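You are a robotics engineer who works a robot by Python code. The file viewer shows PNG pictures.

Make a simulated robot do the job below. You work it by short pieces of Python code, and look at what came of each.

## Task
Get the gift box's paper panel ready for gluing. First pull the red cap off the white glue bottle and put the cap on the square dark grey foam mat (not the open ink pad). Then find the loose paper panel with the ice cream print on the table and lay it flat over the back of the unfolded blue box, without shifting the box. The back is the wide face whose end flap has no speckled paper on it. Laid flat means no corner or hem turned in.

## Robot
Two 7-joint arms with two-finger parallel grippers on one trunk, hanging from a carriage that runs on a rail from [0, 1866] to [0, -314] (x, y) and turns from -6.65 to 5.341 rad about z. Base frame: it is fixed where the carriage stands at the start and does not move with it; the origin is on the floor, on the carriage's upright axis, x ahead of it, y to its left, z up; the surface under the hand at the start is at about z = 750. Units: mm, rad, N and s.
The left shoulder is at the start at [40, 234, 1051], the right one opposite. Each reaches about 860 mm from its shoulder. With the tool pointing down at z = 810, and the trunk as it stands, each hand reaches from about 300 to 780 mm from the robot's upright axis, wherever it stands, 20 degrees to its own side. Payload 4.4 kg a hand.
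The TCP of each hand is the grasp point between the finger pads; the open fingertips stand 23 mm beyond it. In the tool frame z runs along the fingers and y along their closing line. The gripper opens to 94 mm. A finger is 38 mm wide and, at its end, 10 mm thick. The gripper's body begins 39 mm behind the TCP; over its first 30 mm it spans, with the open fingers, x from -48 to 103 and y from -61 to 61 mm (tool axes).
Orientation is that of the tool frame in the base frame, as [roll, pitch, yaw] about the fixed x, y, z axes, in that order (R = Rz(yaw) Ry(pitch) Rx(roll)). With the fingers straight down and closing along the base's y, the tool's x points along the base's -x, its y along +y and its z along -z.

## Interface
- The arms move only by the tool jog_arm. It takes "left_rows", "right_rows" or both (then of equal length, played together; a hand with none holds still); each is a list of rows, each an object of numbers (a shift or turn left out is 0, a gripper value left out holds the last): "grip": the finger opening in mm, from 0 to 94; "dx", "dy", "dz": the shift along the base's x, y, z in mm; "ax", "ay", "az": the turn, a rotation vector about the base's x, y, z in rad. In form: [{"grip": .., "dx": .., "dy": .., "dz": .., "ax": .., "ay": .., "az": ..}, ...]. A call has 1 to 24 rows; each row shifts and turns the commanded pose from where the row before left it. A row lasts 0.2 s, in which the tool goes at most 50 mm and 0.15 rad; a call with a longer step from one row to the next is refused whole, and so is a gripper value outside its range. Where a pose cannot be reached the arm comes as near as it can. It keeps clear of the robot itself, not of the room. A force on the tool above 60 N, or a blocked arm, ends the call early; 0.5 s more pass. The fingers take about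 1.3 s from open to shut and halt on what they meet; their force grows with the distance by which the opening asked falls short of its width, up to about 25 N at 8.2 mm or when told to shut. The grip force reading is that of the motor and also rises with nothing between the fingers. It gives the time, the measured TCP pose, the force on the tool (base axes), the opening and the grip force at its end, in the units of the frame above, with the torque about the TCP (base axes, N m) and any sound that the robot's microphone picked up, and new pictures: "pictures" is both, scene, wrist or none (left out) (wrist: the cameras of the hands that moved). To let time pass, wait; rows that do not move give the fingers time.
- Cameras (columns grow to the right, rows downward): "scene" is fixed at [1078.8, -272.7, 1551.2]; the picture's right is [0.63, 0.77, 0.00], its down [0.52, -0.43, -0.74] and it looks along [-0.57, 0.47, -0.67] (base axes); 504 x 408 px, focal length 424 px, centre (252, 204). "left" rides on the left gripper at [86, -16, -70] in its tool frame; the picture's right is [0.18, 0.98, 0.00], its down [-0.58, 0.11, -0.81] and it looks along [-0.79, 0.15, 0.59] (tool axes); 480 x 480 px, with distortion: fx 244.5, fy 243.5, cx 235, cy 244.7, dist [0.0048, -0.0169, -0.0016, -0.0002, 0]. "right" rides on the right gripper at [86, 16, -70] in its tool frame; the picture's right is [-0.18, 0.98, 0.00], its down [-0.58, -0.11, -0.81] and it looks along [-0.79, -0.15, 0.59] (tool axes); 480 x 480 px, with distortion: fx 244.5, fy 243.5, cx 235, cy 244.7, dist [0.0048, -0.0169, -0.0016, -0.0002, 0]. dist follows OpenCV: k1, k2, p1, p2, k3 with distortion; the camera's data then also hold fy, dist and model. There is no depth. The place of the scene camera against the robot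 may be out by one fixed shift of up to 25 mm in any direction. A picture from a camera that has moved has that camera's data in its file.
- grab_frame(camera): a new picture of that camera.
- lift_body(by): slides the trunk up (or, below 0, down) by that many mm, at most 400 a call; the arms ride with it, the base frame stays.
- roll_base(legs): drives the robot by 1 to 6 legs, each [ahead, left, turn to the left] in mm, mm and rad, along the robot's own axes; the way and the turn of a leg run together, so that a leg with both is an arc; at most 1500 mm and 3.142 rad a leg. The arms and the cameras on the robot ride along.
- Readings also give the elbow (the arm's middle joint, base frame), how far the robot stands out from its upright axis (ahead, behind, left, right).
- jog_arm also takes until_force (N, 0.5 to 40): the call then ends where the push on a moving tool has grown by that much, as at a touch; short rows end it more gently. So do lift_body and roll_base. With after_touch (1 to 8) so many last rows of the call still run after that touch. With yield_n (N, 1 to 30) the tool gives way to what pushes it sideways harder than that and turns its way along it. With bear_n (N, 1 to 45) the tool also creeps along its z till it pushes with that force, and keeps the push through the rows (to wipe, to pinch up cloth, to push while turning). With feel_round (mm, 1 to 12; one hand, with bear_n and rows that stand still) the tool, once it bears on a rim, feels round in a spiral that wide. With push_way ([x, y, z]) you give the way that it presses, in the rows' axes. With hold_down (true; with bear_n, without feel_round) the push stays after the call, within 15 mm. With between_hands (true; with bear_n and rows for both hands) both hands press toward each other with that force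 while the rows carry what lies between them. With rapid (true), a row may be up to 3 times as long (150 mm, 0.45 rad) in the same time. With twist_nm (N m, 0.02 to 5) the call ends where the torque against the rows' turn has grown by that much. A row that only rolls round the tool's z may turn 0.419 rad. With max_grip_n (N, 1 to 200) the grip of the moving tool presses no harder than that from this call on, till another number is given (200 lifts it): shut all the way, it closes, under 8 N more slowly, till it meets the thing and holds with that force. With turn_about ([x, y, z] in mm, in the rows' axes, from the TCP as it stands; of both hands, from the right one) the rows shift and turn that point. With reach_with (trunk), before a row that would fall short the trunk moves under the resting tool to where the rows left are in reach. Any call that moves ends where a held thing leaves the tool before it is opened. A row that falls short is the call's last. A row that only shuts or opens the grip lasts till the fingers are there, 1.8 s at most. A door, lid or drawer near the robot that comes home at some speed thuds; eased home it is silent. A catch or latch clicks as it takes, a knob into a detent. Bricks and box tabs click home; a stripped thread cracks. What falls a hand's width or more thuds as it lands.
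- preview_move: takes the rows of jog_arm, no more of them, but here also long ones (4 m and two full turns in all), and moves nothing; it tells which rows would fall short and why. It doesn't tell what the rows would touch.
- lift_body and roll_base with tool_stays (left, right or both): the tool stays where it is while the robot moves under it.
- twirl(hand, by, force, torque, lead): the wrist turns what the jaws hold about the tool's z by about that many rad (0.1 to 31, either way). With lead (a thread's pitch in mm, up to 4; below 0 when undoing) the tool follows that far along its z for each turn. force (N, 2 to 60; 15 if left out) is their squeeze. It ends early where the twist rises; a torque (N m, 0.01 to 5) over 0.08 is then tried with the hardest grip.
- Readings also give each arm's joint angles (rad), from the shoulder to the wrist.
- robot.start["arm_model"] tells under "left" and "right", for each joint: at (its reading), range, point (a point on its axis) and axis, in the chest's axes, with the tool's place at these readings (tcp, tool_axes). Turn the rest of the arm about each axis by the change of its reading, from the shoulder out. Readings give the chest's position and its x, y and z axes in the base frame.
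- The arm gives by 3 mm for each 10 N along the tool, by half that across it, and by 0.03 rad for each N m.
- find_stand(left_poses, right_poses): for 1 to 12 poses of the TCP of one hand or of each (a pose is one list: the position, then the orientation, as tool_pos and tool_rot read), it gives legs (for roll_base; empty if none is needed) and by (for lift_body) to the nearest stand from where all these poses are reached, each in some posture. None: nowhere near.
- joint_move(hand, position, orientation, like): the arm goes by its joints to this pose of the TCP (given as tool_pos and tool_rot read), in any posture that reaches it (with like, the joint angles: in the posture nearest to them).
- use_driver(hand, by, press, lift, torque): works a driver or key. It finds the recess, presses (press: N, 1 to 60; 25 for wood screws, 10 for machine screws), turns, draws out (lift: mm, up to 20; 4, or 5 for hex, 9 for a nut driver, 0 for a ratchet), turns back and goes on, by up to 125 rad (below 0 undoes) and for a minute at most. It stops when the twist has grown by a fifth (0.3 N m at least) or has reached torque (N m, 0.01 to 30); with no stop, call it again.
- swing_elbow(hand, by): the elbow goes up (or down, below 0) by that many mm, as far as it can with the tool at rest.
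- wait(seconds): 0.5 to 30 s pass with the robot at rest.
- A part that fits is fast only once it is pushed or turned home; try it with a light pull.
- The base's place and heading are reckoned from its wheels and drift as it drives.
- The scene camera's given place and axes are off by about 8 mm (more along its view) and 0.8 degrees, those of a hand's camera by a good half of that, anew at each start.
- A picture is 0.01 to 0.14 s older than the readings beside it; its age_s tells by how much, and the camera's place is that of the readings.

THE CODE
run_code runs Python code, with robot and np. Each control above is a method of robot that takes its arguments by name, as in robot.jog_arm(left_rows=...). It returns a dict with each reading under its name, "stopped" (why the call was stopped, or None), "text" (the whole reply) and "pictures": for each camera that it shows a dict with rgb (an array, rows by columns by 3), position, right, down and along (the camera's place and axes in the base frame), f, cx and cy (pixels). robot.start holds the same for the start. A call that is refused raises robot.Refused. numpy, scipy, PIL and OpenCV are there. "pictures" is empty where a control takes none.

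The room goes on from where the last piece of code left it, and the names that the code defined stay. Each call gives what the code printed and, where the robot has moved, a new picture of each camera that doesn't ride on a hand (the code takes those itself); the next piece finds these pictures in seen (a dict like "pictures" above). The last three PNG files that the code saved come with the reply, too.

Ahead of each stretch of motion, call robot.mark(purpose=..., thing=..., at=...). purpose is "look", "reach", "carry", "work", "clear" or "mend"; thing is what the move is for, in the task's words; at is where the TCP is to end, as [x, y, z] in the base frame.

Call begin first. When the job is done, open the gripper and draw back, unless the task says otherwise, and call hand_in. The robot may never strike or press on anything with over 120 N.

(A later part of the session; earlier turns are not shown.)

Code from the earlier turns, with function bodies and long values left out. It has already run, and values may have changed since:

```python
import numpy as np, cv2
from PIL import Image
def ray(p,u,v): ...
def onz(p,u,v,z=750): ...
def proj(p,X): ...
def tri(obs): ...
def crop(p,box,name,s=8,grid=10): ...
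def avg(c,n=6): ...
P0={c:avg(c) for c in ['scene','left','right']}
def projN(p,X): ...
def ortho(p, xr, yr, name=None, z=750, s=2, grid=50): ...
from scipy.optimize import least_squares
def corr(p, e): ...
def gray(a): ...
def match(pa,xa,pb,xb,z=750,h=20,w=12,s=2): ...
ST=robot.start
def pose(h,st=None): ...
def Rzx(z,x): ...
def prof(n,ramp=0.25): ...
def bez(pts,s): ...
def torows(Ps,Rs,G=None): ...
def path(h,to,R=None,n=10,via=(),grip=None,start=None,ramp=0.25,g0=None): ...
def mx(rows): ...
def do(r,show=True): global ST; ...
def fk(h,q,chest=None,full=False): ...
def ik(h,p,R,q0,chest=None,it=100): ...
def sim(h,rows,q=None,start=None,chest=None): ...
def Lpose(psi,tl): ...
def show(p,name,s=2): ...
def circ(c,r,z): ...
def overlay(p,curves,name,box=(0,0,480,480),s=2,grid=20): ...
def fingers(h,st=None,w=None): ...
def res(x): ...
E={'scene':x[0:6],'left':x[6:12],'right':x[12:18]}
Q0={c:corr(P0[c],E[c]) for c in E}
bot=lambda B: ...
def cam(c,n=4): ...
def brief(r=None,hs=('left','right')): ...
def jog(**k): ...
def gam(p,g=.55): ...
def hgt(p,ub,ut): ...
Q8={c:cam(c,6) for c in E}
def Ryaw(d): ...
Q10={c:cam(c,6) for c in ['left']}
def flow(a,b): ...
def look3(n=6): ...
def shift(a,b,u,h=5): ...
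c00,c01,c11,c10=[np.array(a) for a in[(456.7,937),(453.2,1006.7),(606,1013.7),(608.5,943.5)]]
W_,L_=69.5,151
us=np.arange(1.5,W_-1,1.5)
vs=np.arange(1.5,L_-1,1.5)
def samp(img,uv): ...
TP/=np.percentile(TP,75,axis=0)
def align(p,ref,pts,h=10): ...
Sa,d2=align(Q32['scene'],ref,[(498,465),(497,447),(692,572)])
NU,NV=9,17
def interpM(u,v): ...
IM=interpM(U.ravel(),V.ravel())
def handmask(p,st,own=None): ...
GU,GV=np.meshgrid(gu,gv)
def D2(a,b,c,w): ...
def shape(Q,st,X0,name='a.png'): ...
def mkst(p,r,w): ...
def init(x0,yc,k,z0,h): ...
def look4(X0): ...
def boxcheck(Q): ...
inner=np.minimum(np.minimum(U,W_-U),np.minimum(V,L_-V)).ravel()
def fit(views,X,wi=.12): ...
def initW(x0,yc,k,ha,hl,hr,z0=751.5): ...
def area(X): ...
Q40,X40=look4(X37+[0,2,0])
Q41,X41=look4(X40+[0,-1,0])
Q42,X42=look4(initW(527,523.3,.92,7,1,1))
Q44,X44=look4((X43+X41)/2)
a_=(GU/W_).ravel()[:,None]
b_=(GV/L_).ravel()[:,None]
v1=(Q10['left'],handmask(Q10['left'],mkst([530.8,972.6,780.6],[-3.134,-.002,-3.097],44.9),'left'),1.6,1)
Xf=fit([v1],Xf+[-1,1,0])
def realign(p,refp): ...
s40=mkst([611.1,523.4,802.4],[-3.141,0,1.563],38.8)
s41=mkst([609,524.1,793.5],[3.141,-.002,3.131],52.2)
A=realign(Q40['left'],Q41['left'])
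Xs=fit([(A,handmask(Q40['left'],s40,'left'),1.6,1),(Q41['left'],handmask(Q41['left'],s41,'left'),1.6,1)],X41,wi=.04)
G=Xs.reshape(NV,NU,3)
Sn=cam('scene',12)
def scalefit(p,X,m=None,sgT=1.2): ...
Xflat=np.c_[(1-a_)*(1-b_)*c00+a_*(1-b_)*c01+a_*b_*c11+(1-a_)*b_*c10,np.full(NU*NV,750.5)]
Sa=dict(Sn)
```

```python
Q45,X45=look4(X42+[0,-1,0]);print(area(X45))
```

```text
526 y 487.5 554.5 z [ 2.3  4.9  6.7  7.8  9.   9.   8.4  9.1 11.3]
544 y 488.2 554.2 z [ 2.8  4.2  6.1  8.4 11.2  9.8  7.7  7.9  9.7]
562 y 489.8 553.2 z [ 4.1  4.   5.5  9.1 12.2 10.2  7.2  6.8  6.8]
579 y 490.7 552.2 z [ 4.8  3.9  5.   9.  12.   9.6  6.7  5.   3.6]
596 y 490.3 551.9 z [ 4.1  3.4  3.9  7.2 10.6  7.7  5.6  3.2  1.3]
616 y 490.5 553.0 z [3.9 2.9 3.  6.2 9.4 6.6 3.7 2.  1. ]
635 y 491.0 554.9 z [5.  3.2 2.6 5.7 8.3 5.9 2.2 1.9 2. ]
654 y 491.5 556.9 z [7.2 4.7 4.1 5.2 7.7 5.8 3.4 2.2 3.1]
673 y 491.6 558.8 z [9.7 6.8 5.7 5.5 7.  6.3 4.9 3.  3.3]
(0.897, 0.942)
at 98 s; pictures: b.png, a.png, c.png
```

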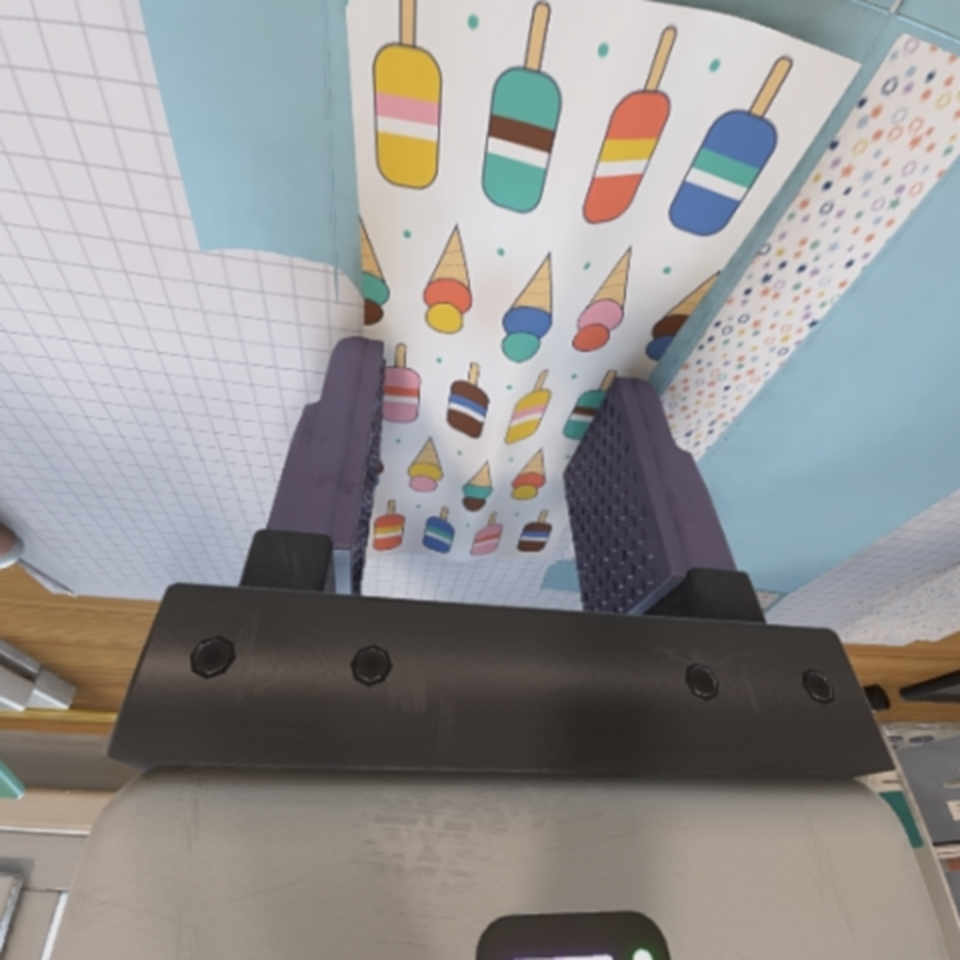

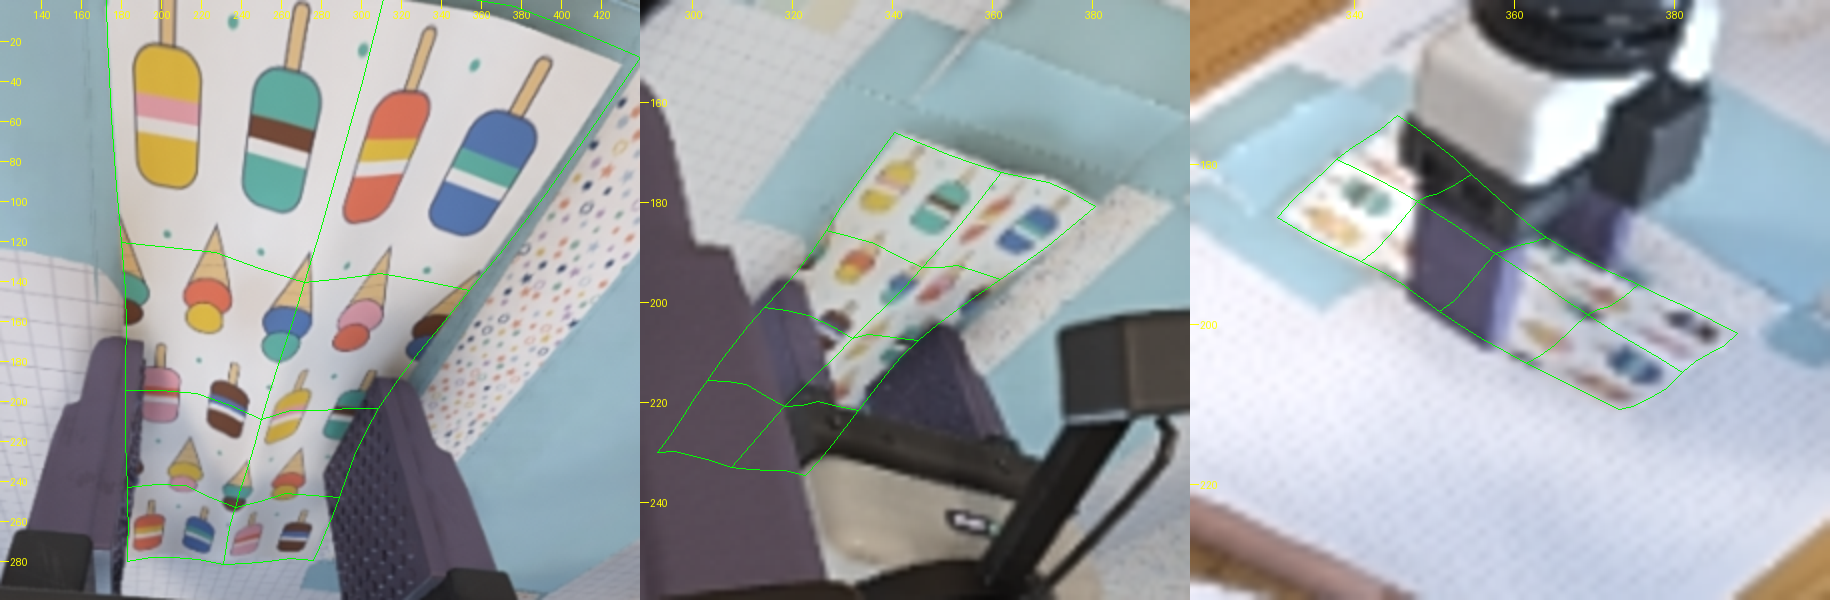

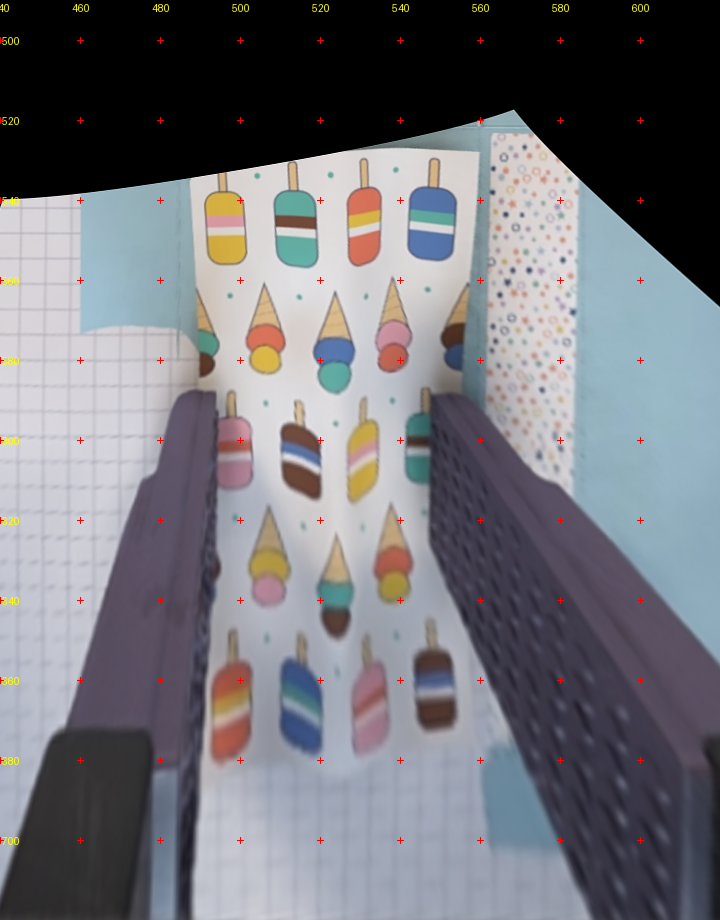

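```python
jog(left_rows=[{'dz':-.7},{'grip':45.3}])
Q46,X46=look4(X45+initW(0,0,.94,3,0,0,0)-initW(0,0,1,0,0,0,0));print(area(X46))
```

```text
t 99.5 stopped None {}
  left [607.0, 523.0, 774.5] [-3.14, -0.002, 3.129] F [0.8, 0.2, 2.5] T [0.02, -0.02, -0.01] w 43.6 g 0.1
  right [448.9, 293.9, 989.8] [3.14, 0.004, -2.622] F [0.3, -0.3, 0.8] T [0.0, 0.0, 0.02] w 36.3 g 0.0
526 y 486.4 550.5 z [ 4.   7.9 11.  12.8 13.8 12.5  9.7  9.6 12. ]
544 y 487.8 550.3 z [ 3.5  5.8  8.7 12.3 15.8 12.8  8.7  8.1  9.7]
562 y 489.8 549.1 z [ 4.1  4.4  6.5 11.9 16.2 12.6  8.1  6.7  6.2]
579 y 490.9 548.0 z [ 4.   3.5  5.4 11.1 15.8 12.2  7.4  5.1  3.1]
596 y 490.8 547.5 z [ 2.7  2.4  4.2  9.2 14.1  9.7  6.1  3.4  0.9]
616 y 491.0 548.4 z [ 2.5  2.   3.3  8.2 12.5  8.   3.9  2.1  0.6]
636 y 491.5 550.6 z [ 4.3  3.   3.1  7.8 11.5  7.1  2.8  1.9  1.7]
655 y 491.3 552.8 z [ 7.1  5.4  4.6  7.3 10.7  7.7  3.4  2.1  2.5]
674 y 490.0 554.7 z [9.6 7.8 6.5 7.5 9.3 8.  5.  2.8 2.1]
(0.841, 0.908)
at 99 s; pictures: scene, b.png, a.png, c.png
```

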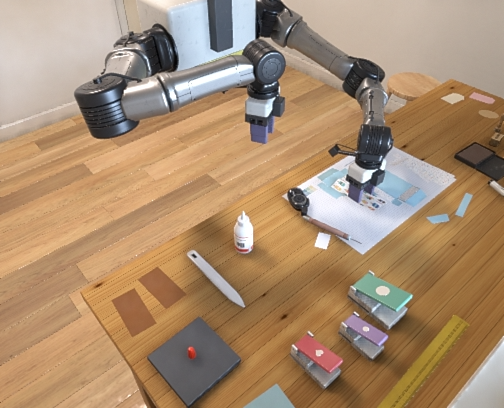

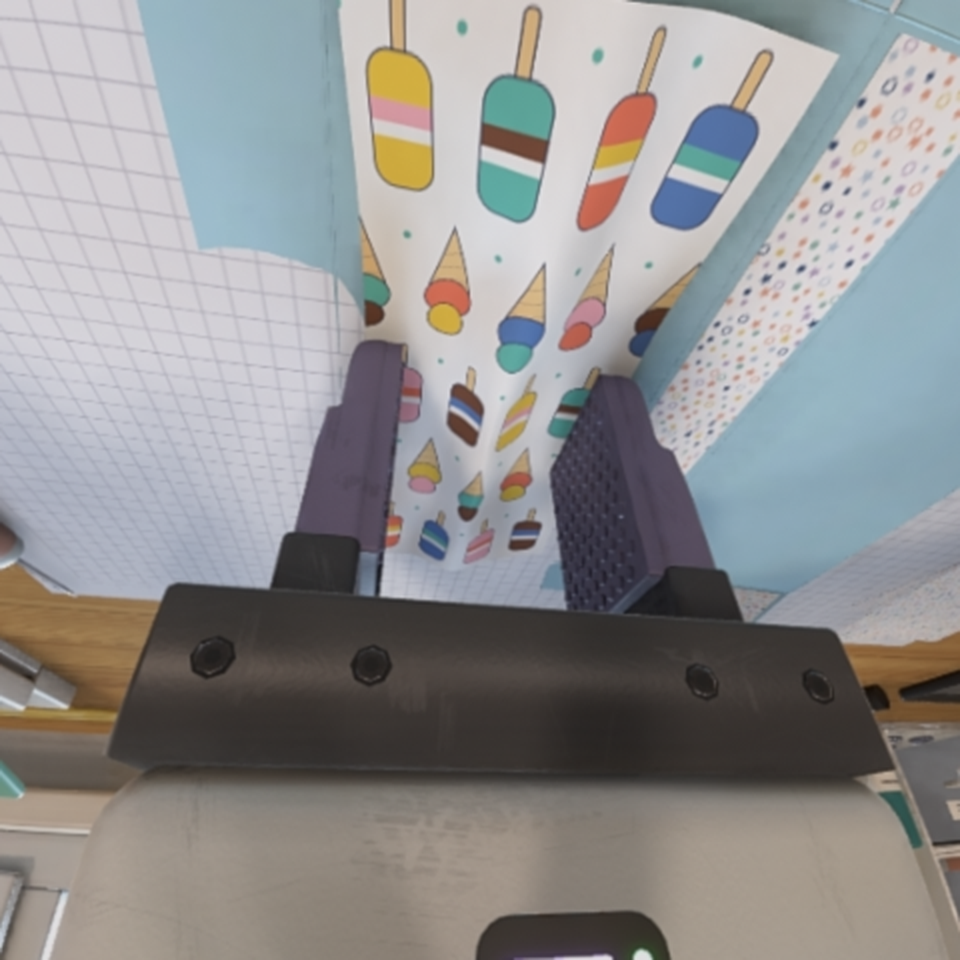

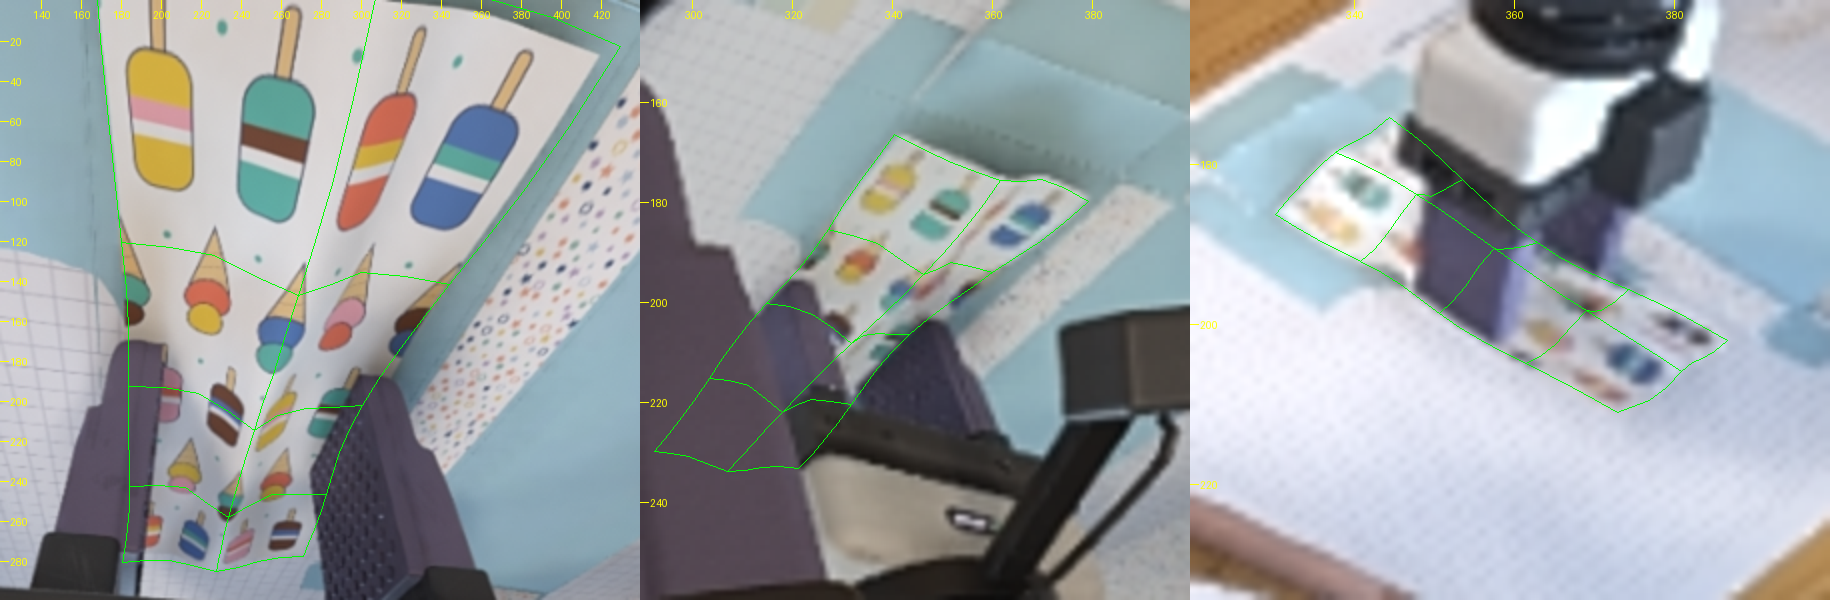

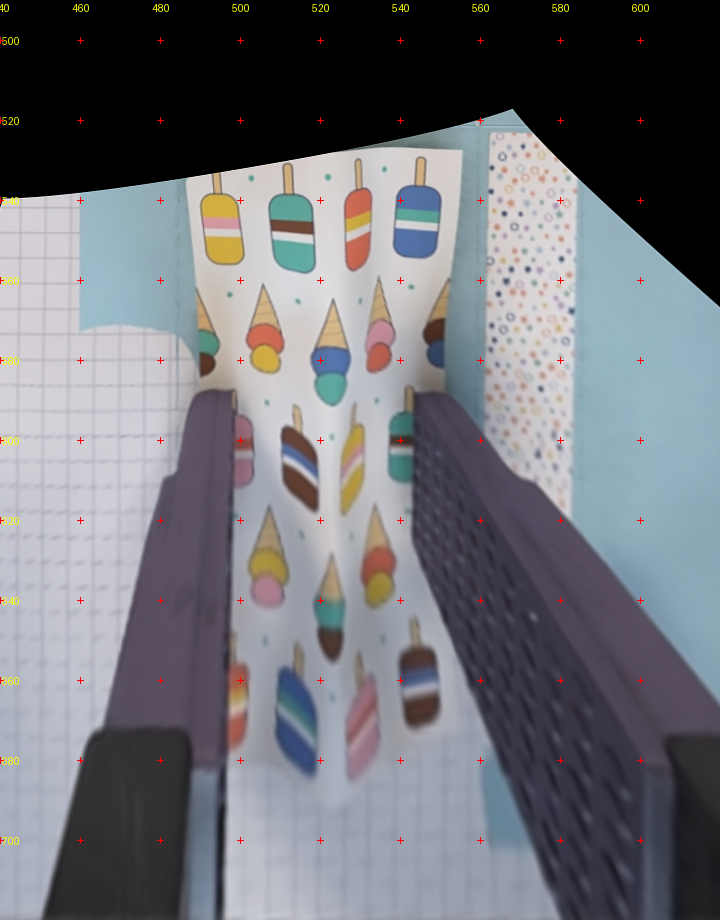

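```python
robot.mark(purpose='clear',thing='paper panel with the ice cream print',at=[568,525,835])
jog(left_rows=[{'dz':2},{'dz':2,'dy':1.2},{'dz':4,'dy':.8},{'dz':8},{'dz':11,'dx':-2},{'dz':12,'dx':-8,'grip':94},{'dz':11,'dx':-12},{'dz':8,'dx':-11},{'dz':3,'dx':-5}])
Q47,X47=look4(X44*.65+X46*.35+[0,1,0]);print(area(X47));boxcheck(Q47)
```

```text
t 101.8 stopped None {}
  left [569.5, 524.8, 835.0] [-3.141, 0.003, 3.13] F [-0.3, -0.1, -0.3] T [0.02, -0.02, -0.03] w 94.1 g 0.1
  right [448.6, 293.8, 989.7] [3.14, 0.004, -2.622] F [-0.8, 1.0, -0.1] T [0.0, 0.03, -0.01] w 36.3 g 0.0
526 y 490.7 558.0 z [10.3 10.7 10.2  9.4  8.5  6.9  5.4  6.6  9.5]
546 y 491.9 558.2 z [10.8  8.9  7.5  8.3  8.9  6.5  4.3  6.2  9.4]
564 y 494.2 557.9 z [12.   7.8  5.2  7.   8.4  5.8  3.7  5.7  9. ]
582 y 495.5 557.5 z [12.5  7.3  3.9  5.6  7.3  4.6  3.5  6.3 10. ]
600 y 495.6 557.4 z [12.1  6.8  3.1  4.2  6.3  4.   3.7  7.4 11.2]
618 y 496.1 557.4 z [11.4  6.5  2.8  3.9  6.5  4.3  3.8  7.3 11.3]
637 y 496.3 558.0 z [11.   5.9  2.7  3.9  6.6  4.4  3.9  7.2 11.1]
655 y 496.1 559.3 z [11.2  6.9  3.3  3.8  6.2  5.5  5.7  8.  11. ]
674 y 495.6 560.7 z [11.6  7.5  4.2  4.3  5.8  7.   8.1  9.4 10.9]
(0.888, 0.928)
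{'flapA': [-0.09, 0.01], 'side': [-0.05, 0.1], 'frontfar2': [-0.06, -0.24], 'dust': [0.07, -0.07], 'sheet1': [-0.03, -0.01], 'sheet2': [-0.01, 0.01]}
at 102 s; pictures: scene, b.png, a.png, c.png
```

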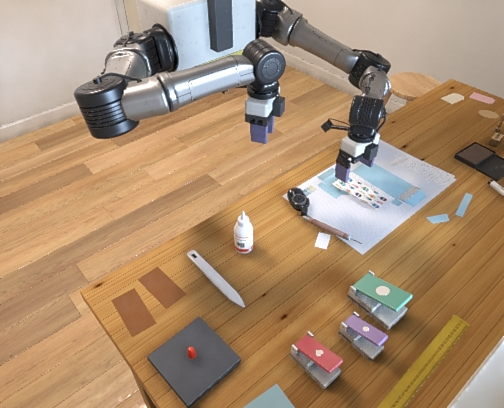

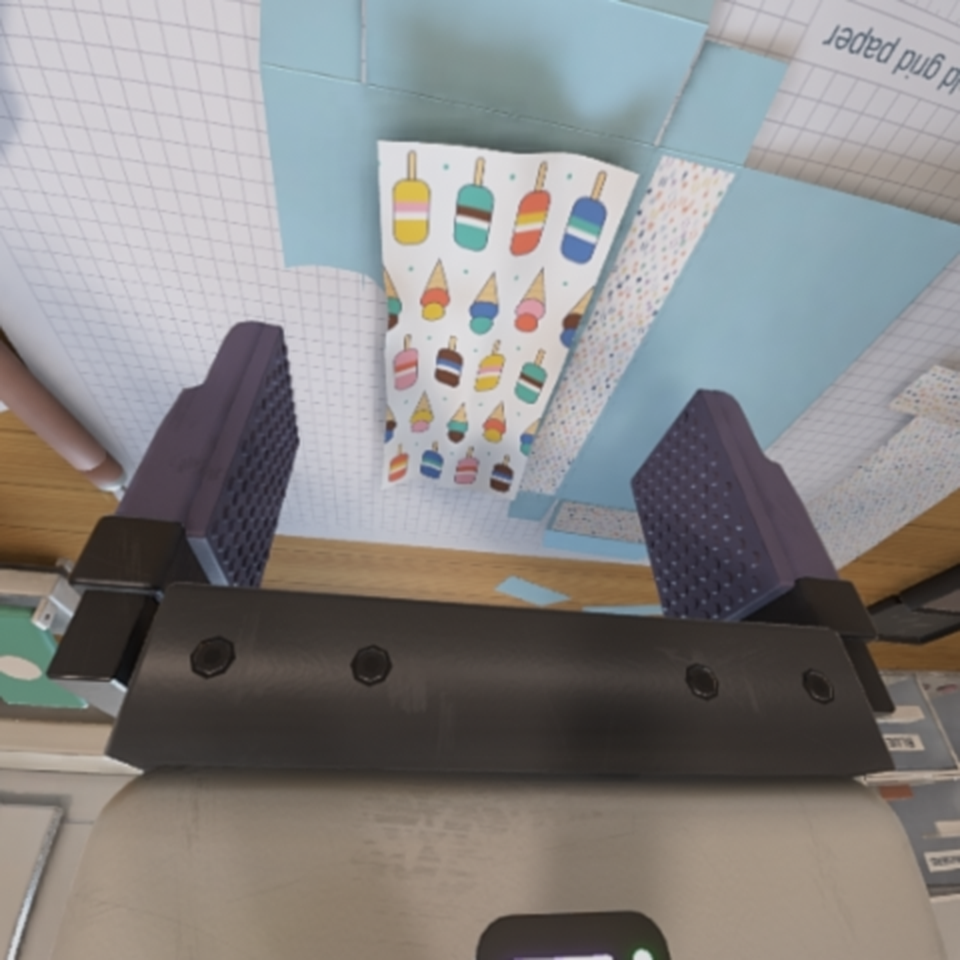

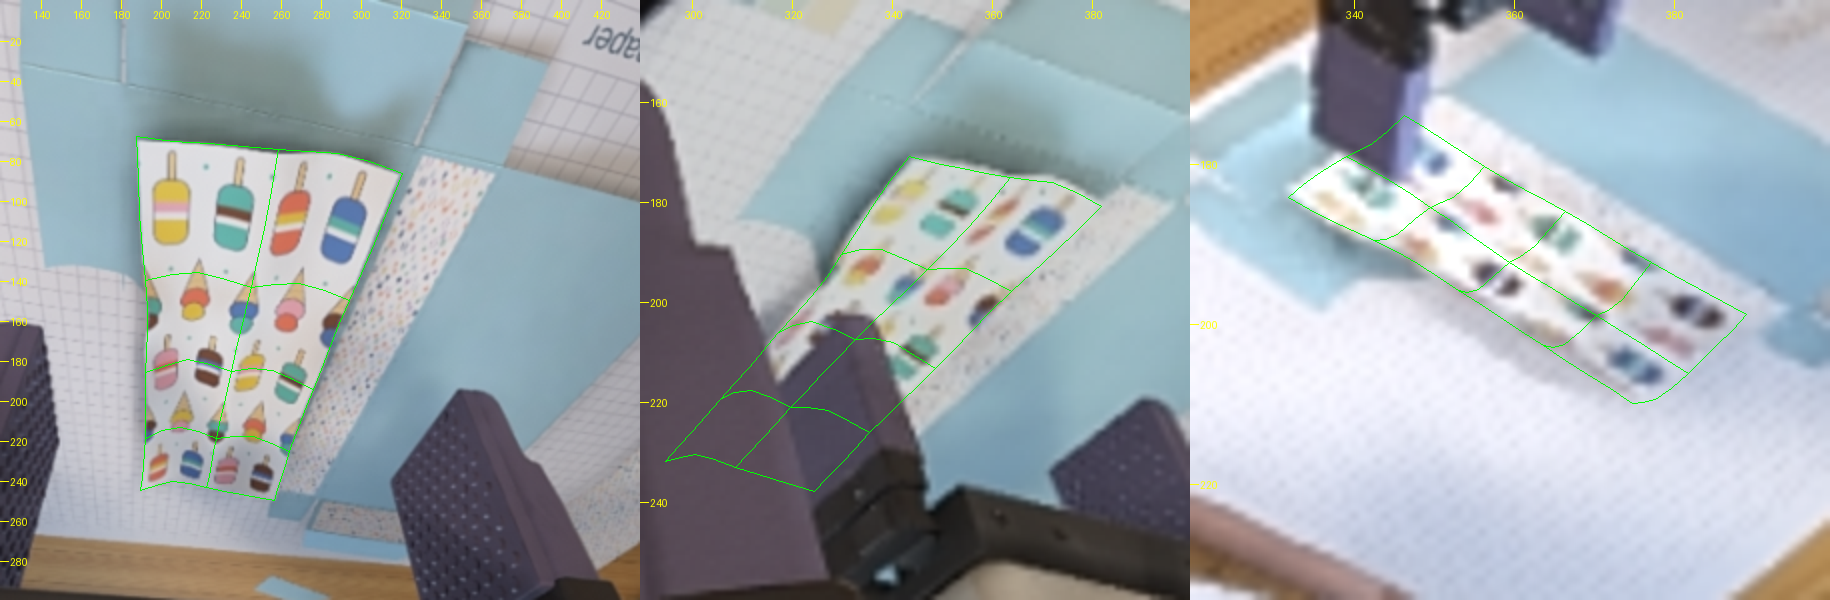

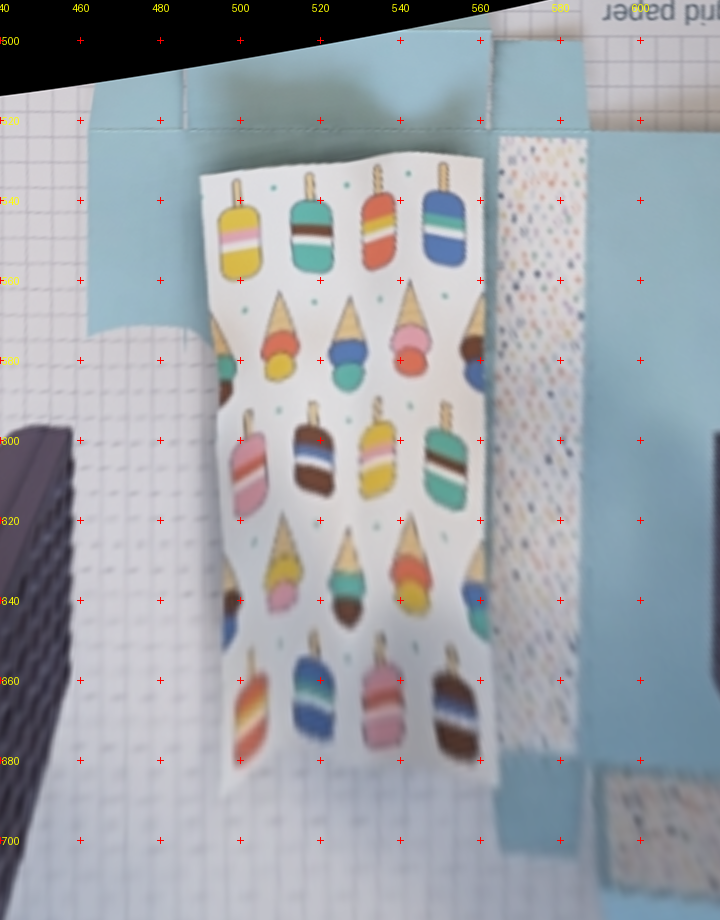

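```python
robot.mark(purpose='clear',thing='paper panel with the ice cream print',at=[470,640,970])
rl=path('left',[470,640,970],None,9,via=[(530,530,920)])
rr=[{'grip':94}]*9
print(mx(rl),robot.preview_move(left_rows=rl,right_rows=rr)['text'])
jog(left_rows=rl,right_rows=rr)
QF={c:cam(c,8) for c in E};boxcheck(QF)
im=Image.new('RGB',(1512,612))
for i,p in enumerate([P0['scene'],QF['scene']]):im.paste(Image.fromarray(p['rgb']).resize((756,612),Image.LANCZOS),(756*i,0))
im.save('a.png');crop(QF['scene'],(275,130,465,260),'b.png',5);ortho(QF['right'],(450,760),(400,720),'c.png',s=3,grid=20,z=752)
```

```text
(np.float64(31.3), np.float64(0.0)) every row is in reach
t 104.1 stopped None {}
  left [469.2, 638.8, 970.7] [-3.139, 0.003, 3.129] F [0.0, 0.0, -0.3] T [-0.04, -0.01, 0.0] w 94.1 g 0.1
  right [448.5, 293.5, 989.7] [3.14, 0.004, -2.622] F [-0.3, 0.3, 0.7] T [-0.01, -0.01, 0.0] w 93.8 g 0.0
{'flapA': [-0.08, 0.0], 'side': [-0.07, 0.08], 'frontfar2': [-0.07, -0.23], 'dust': [-0.33, -0.0], 'sheet1': [-0.05, -0.01], 'sheet2': [-0.0, 0.01]}
at 104 s; pictures: scene, a.png, b.png, c.png
```

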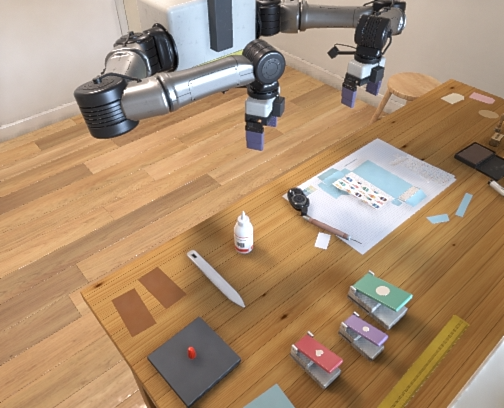

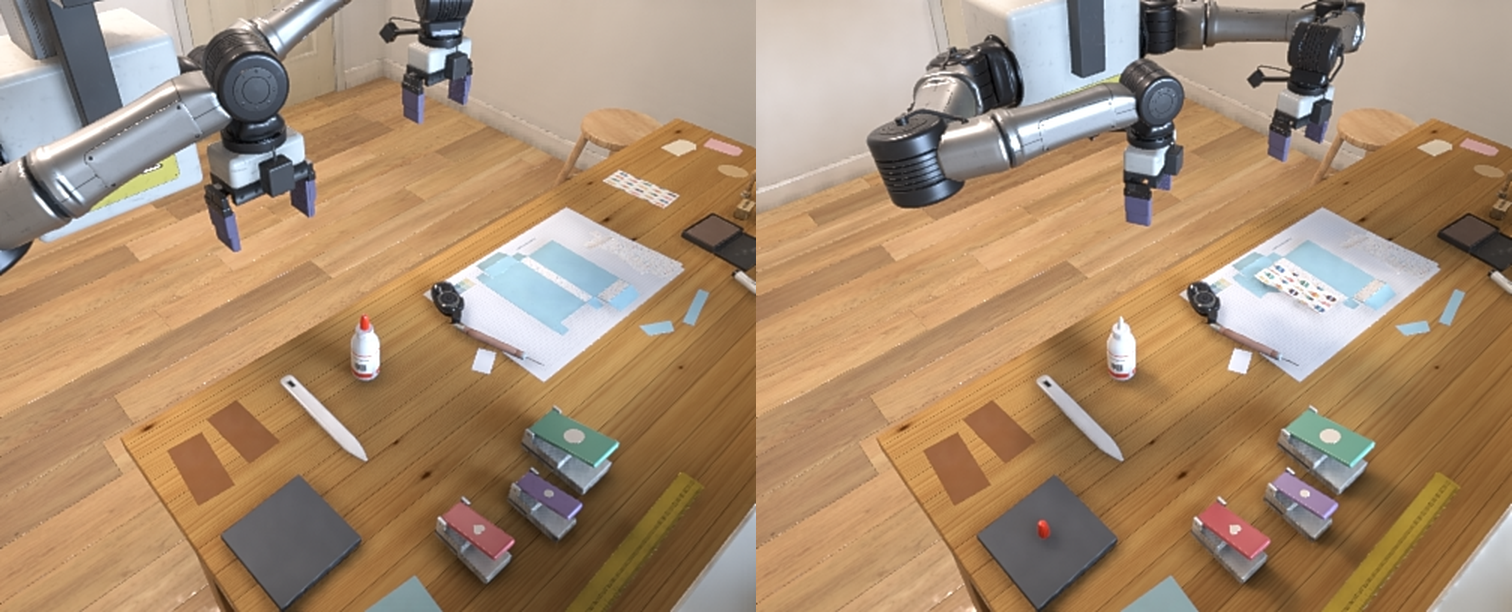

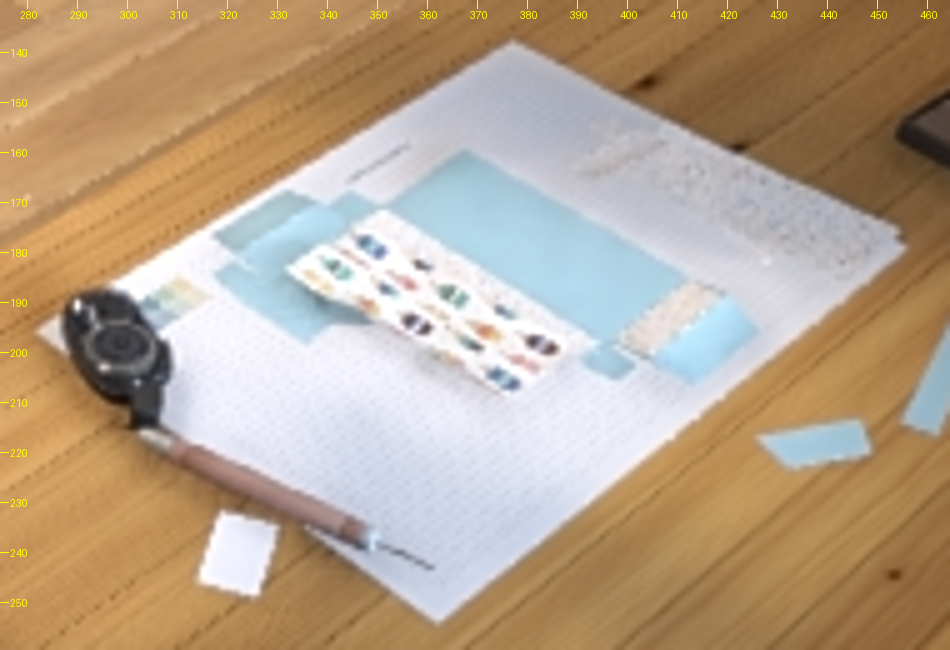

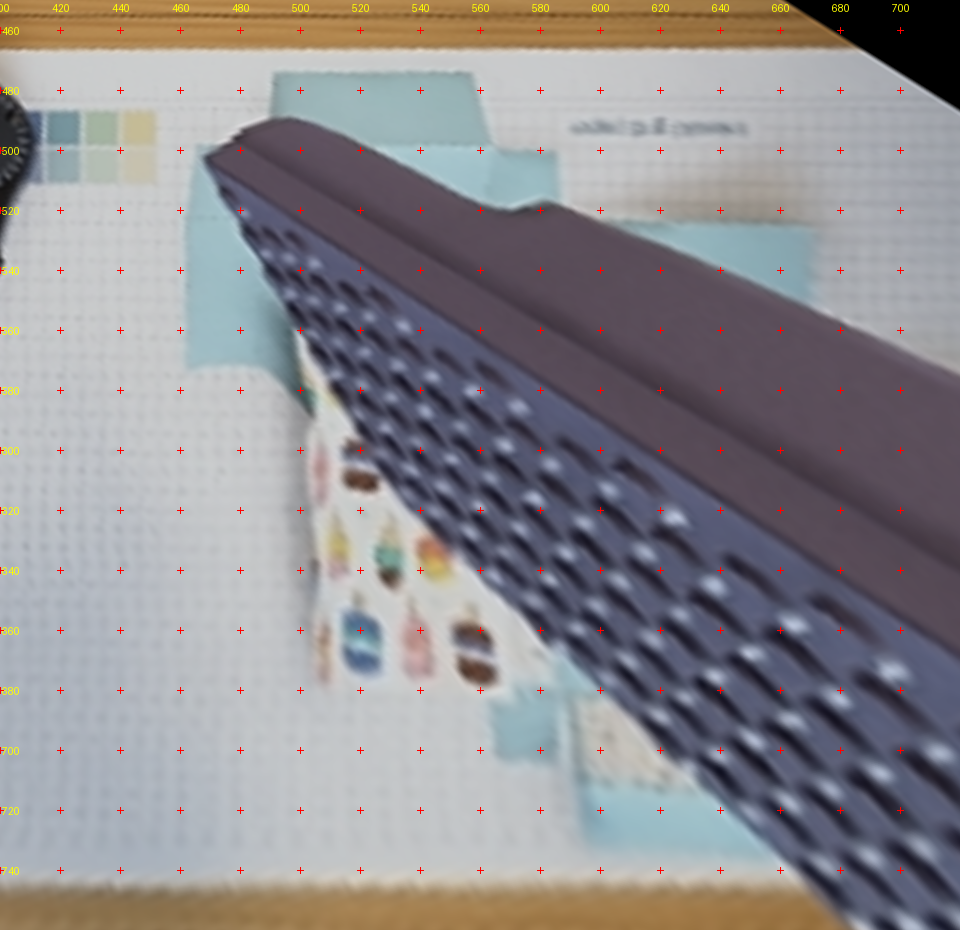

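Request:
hand_in()

```text
Handed in.
```

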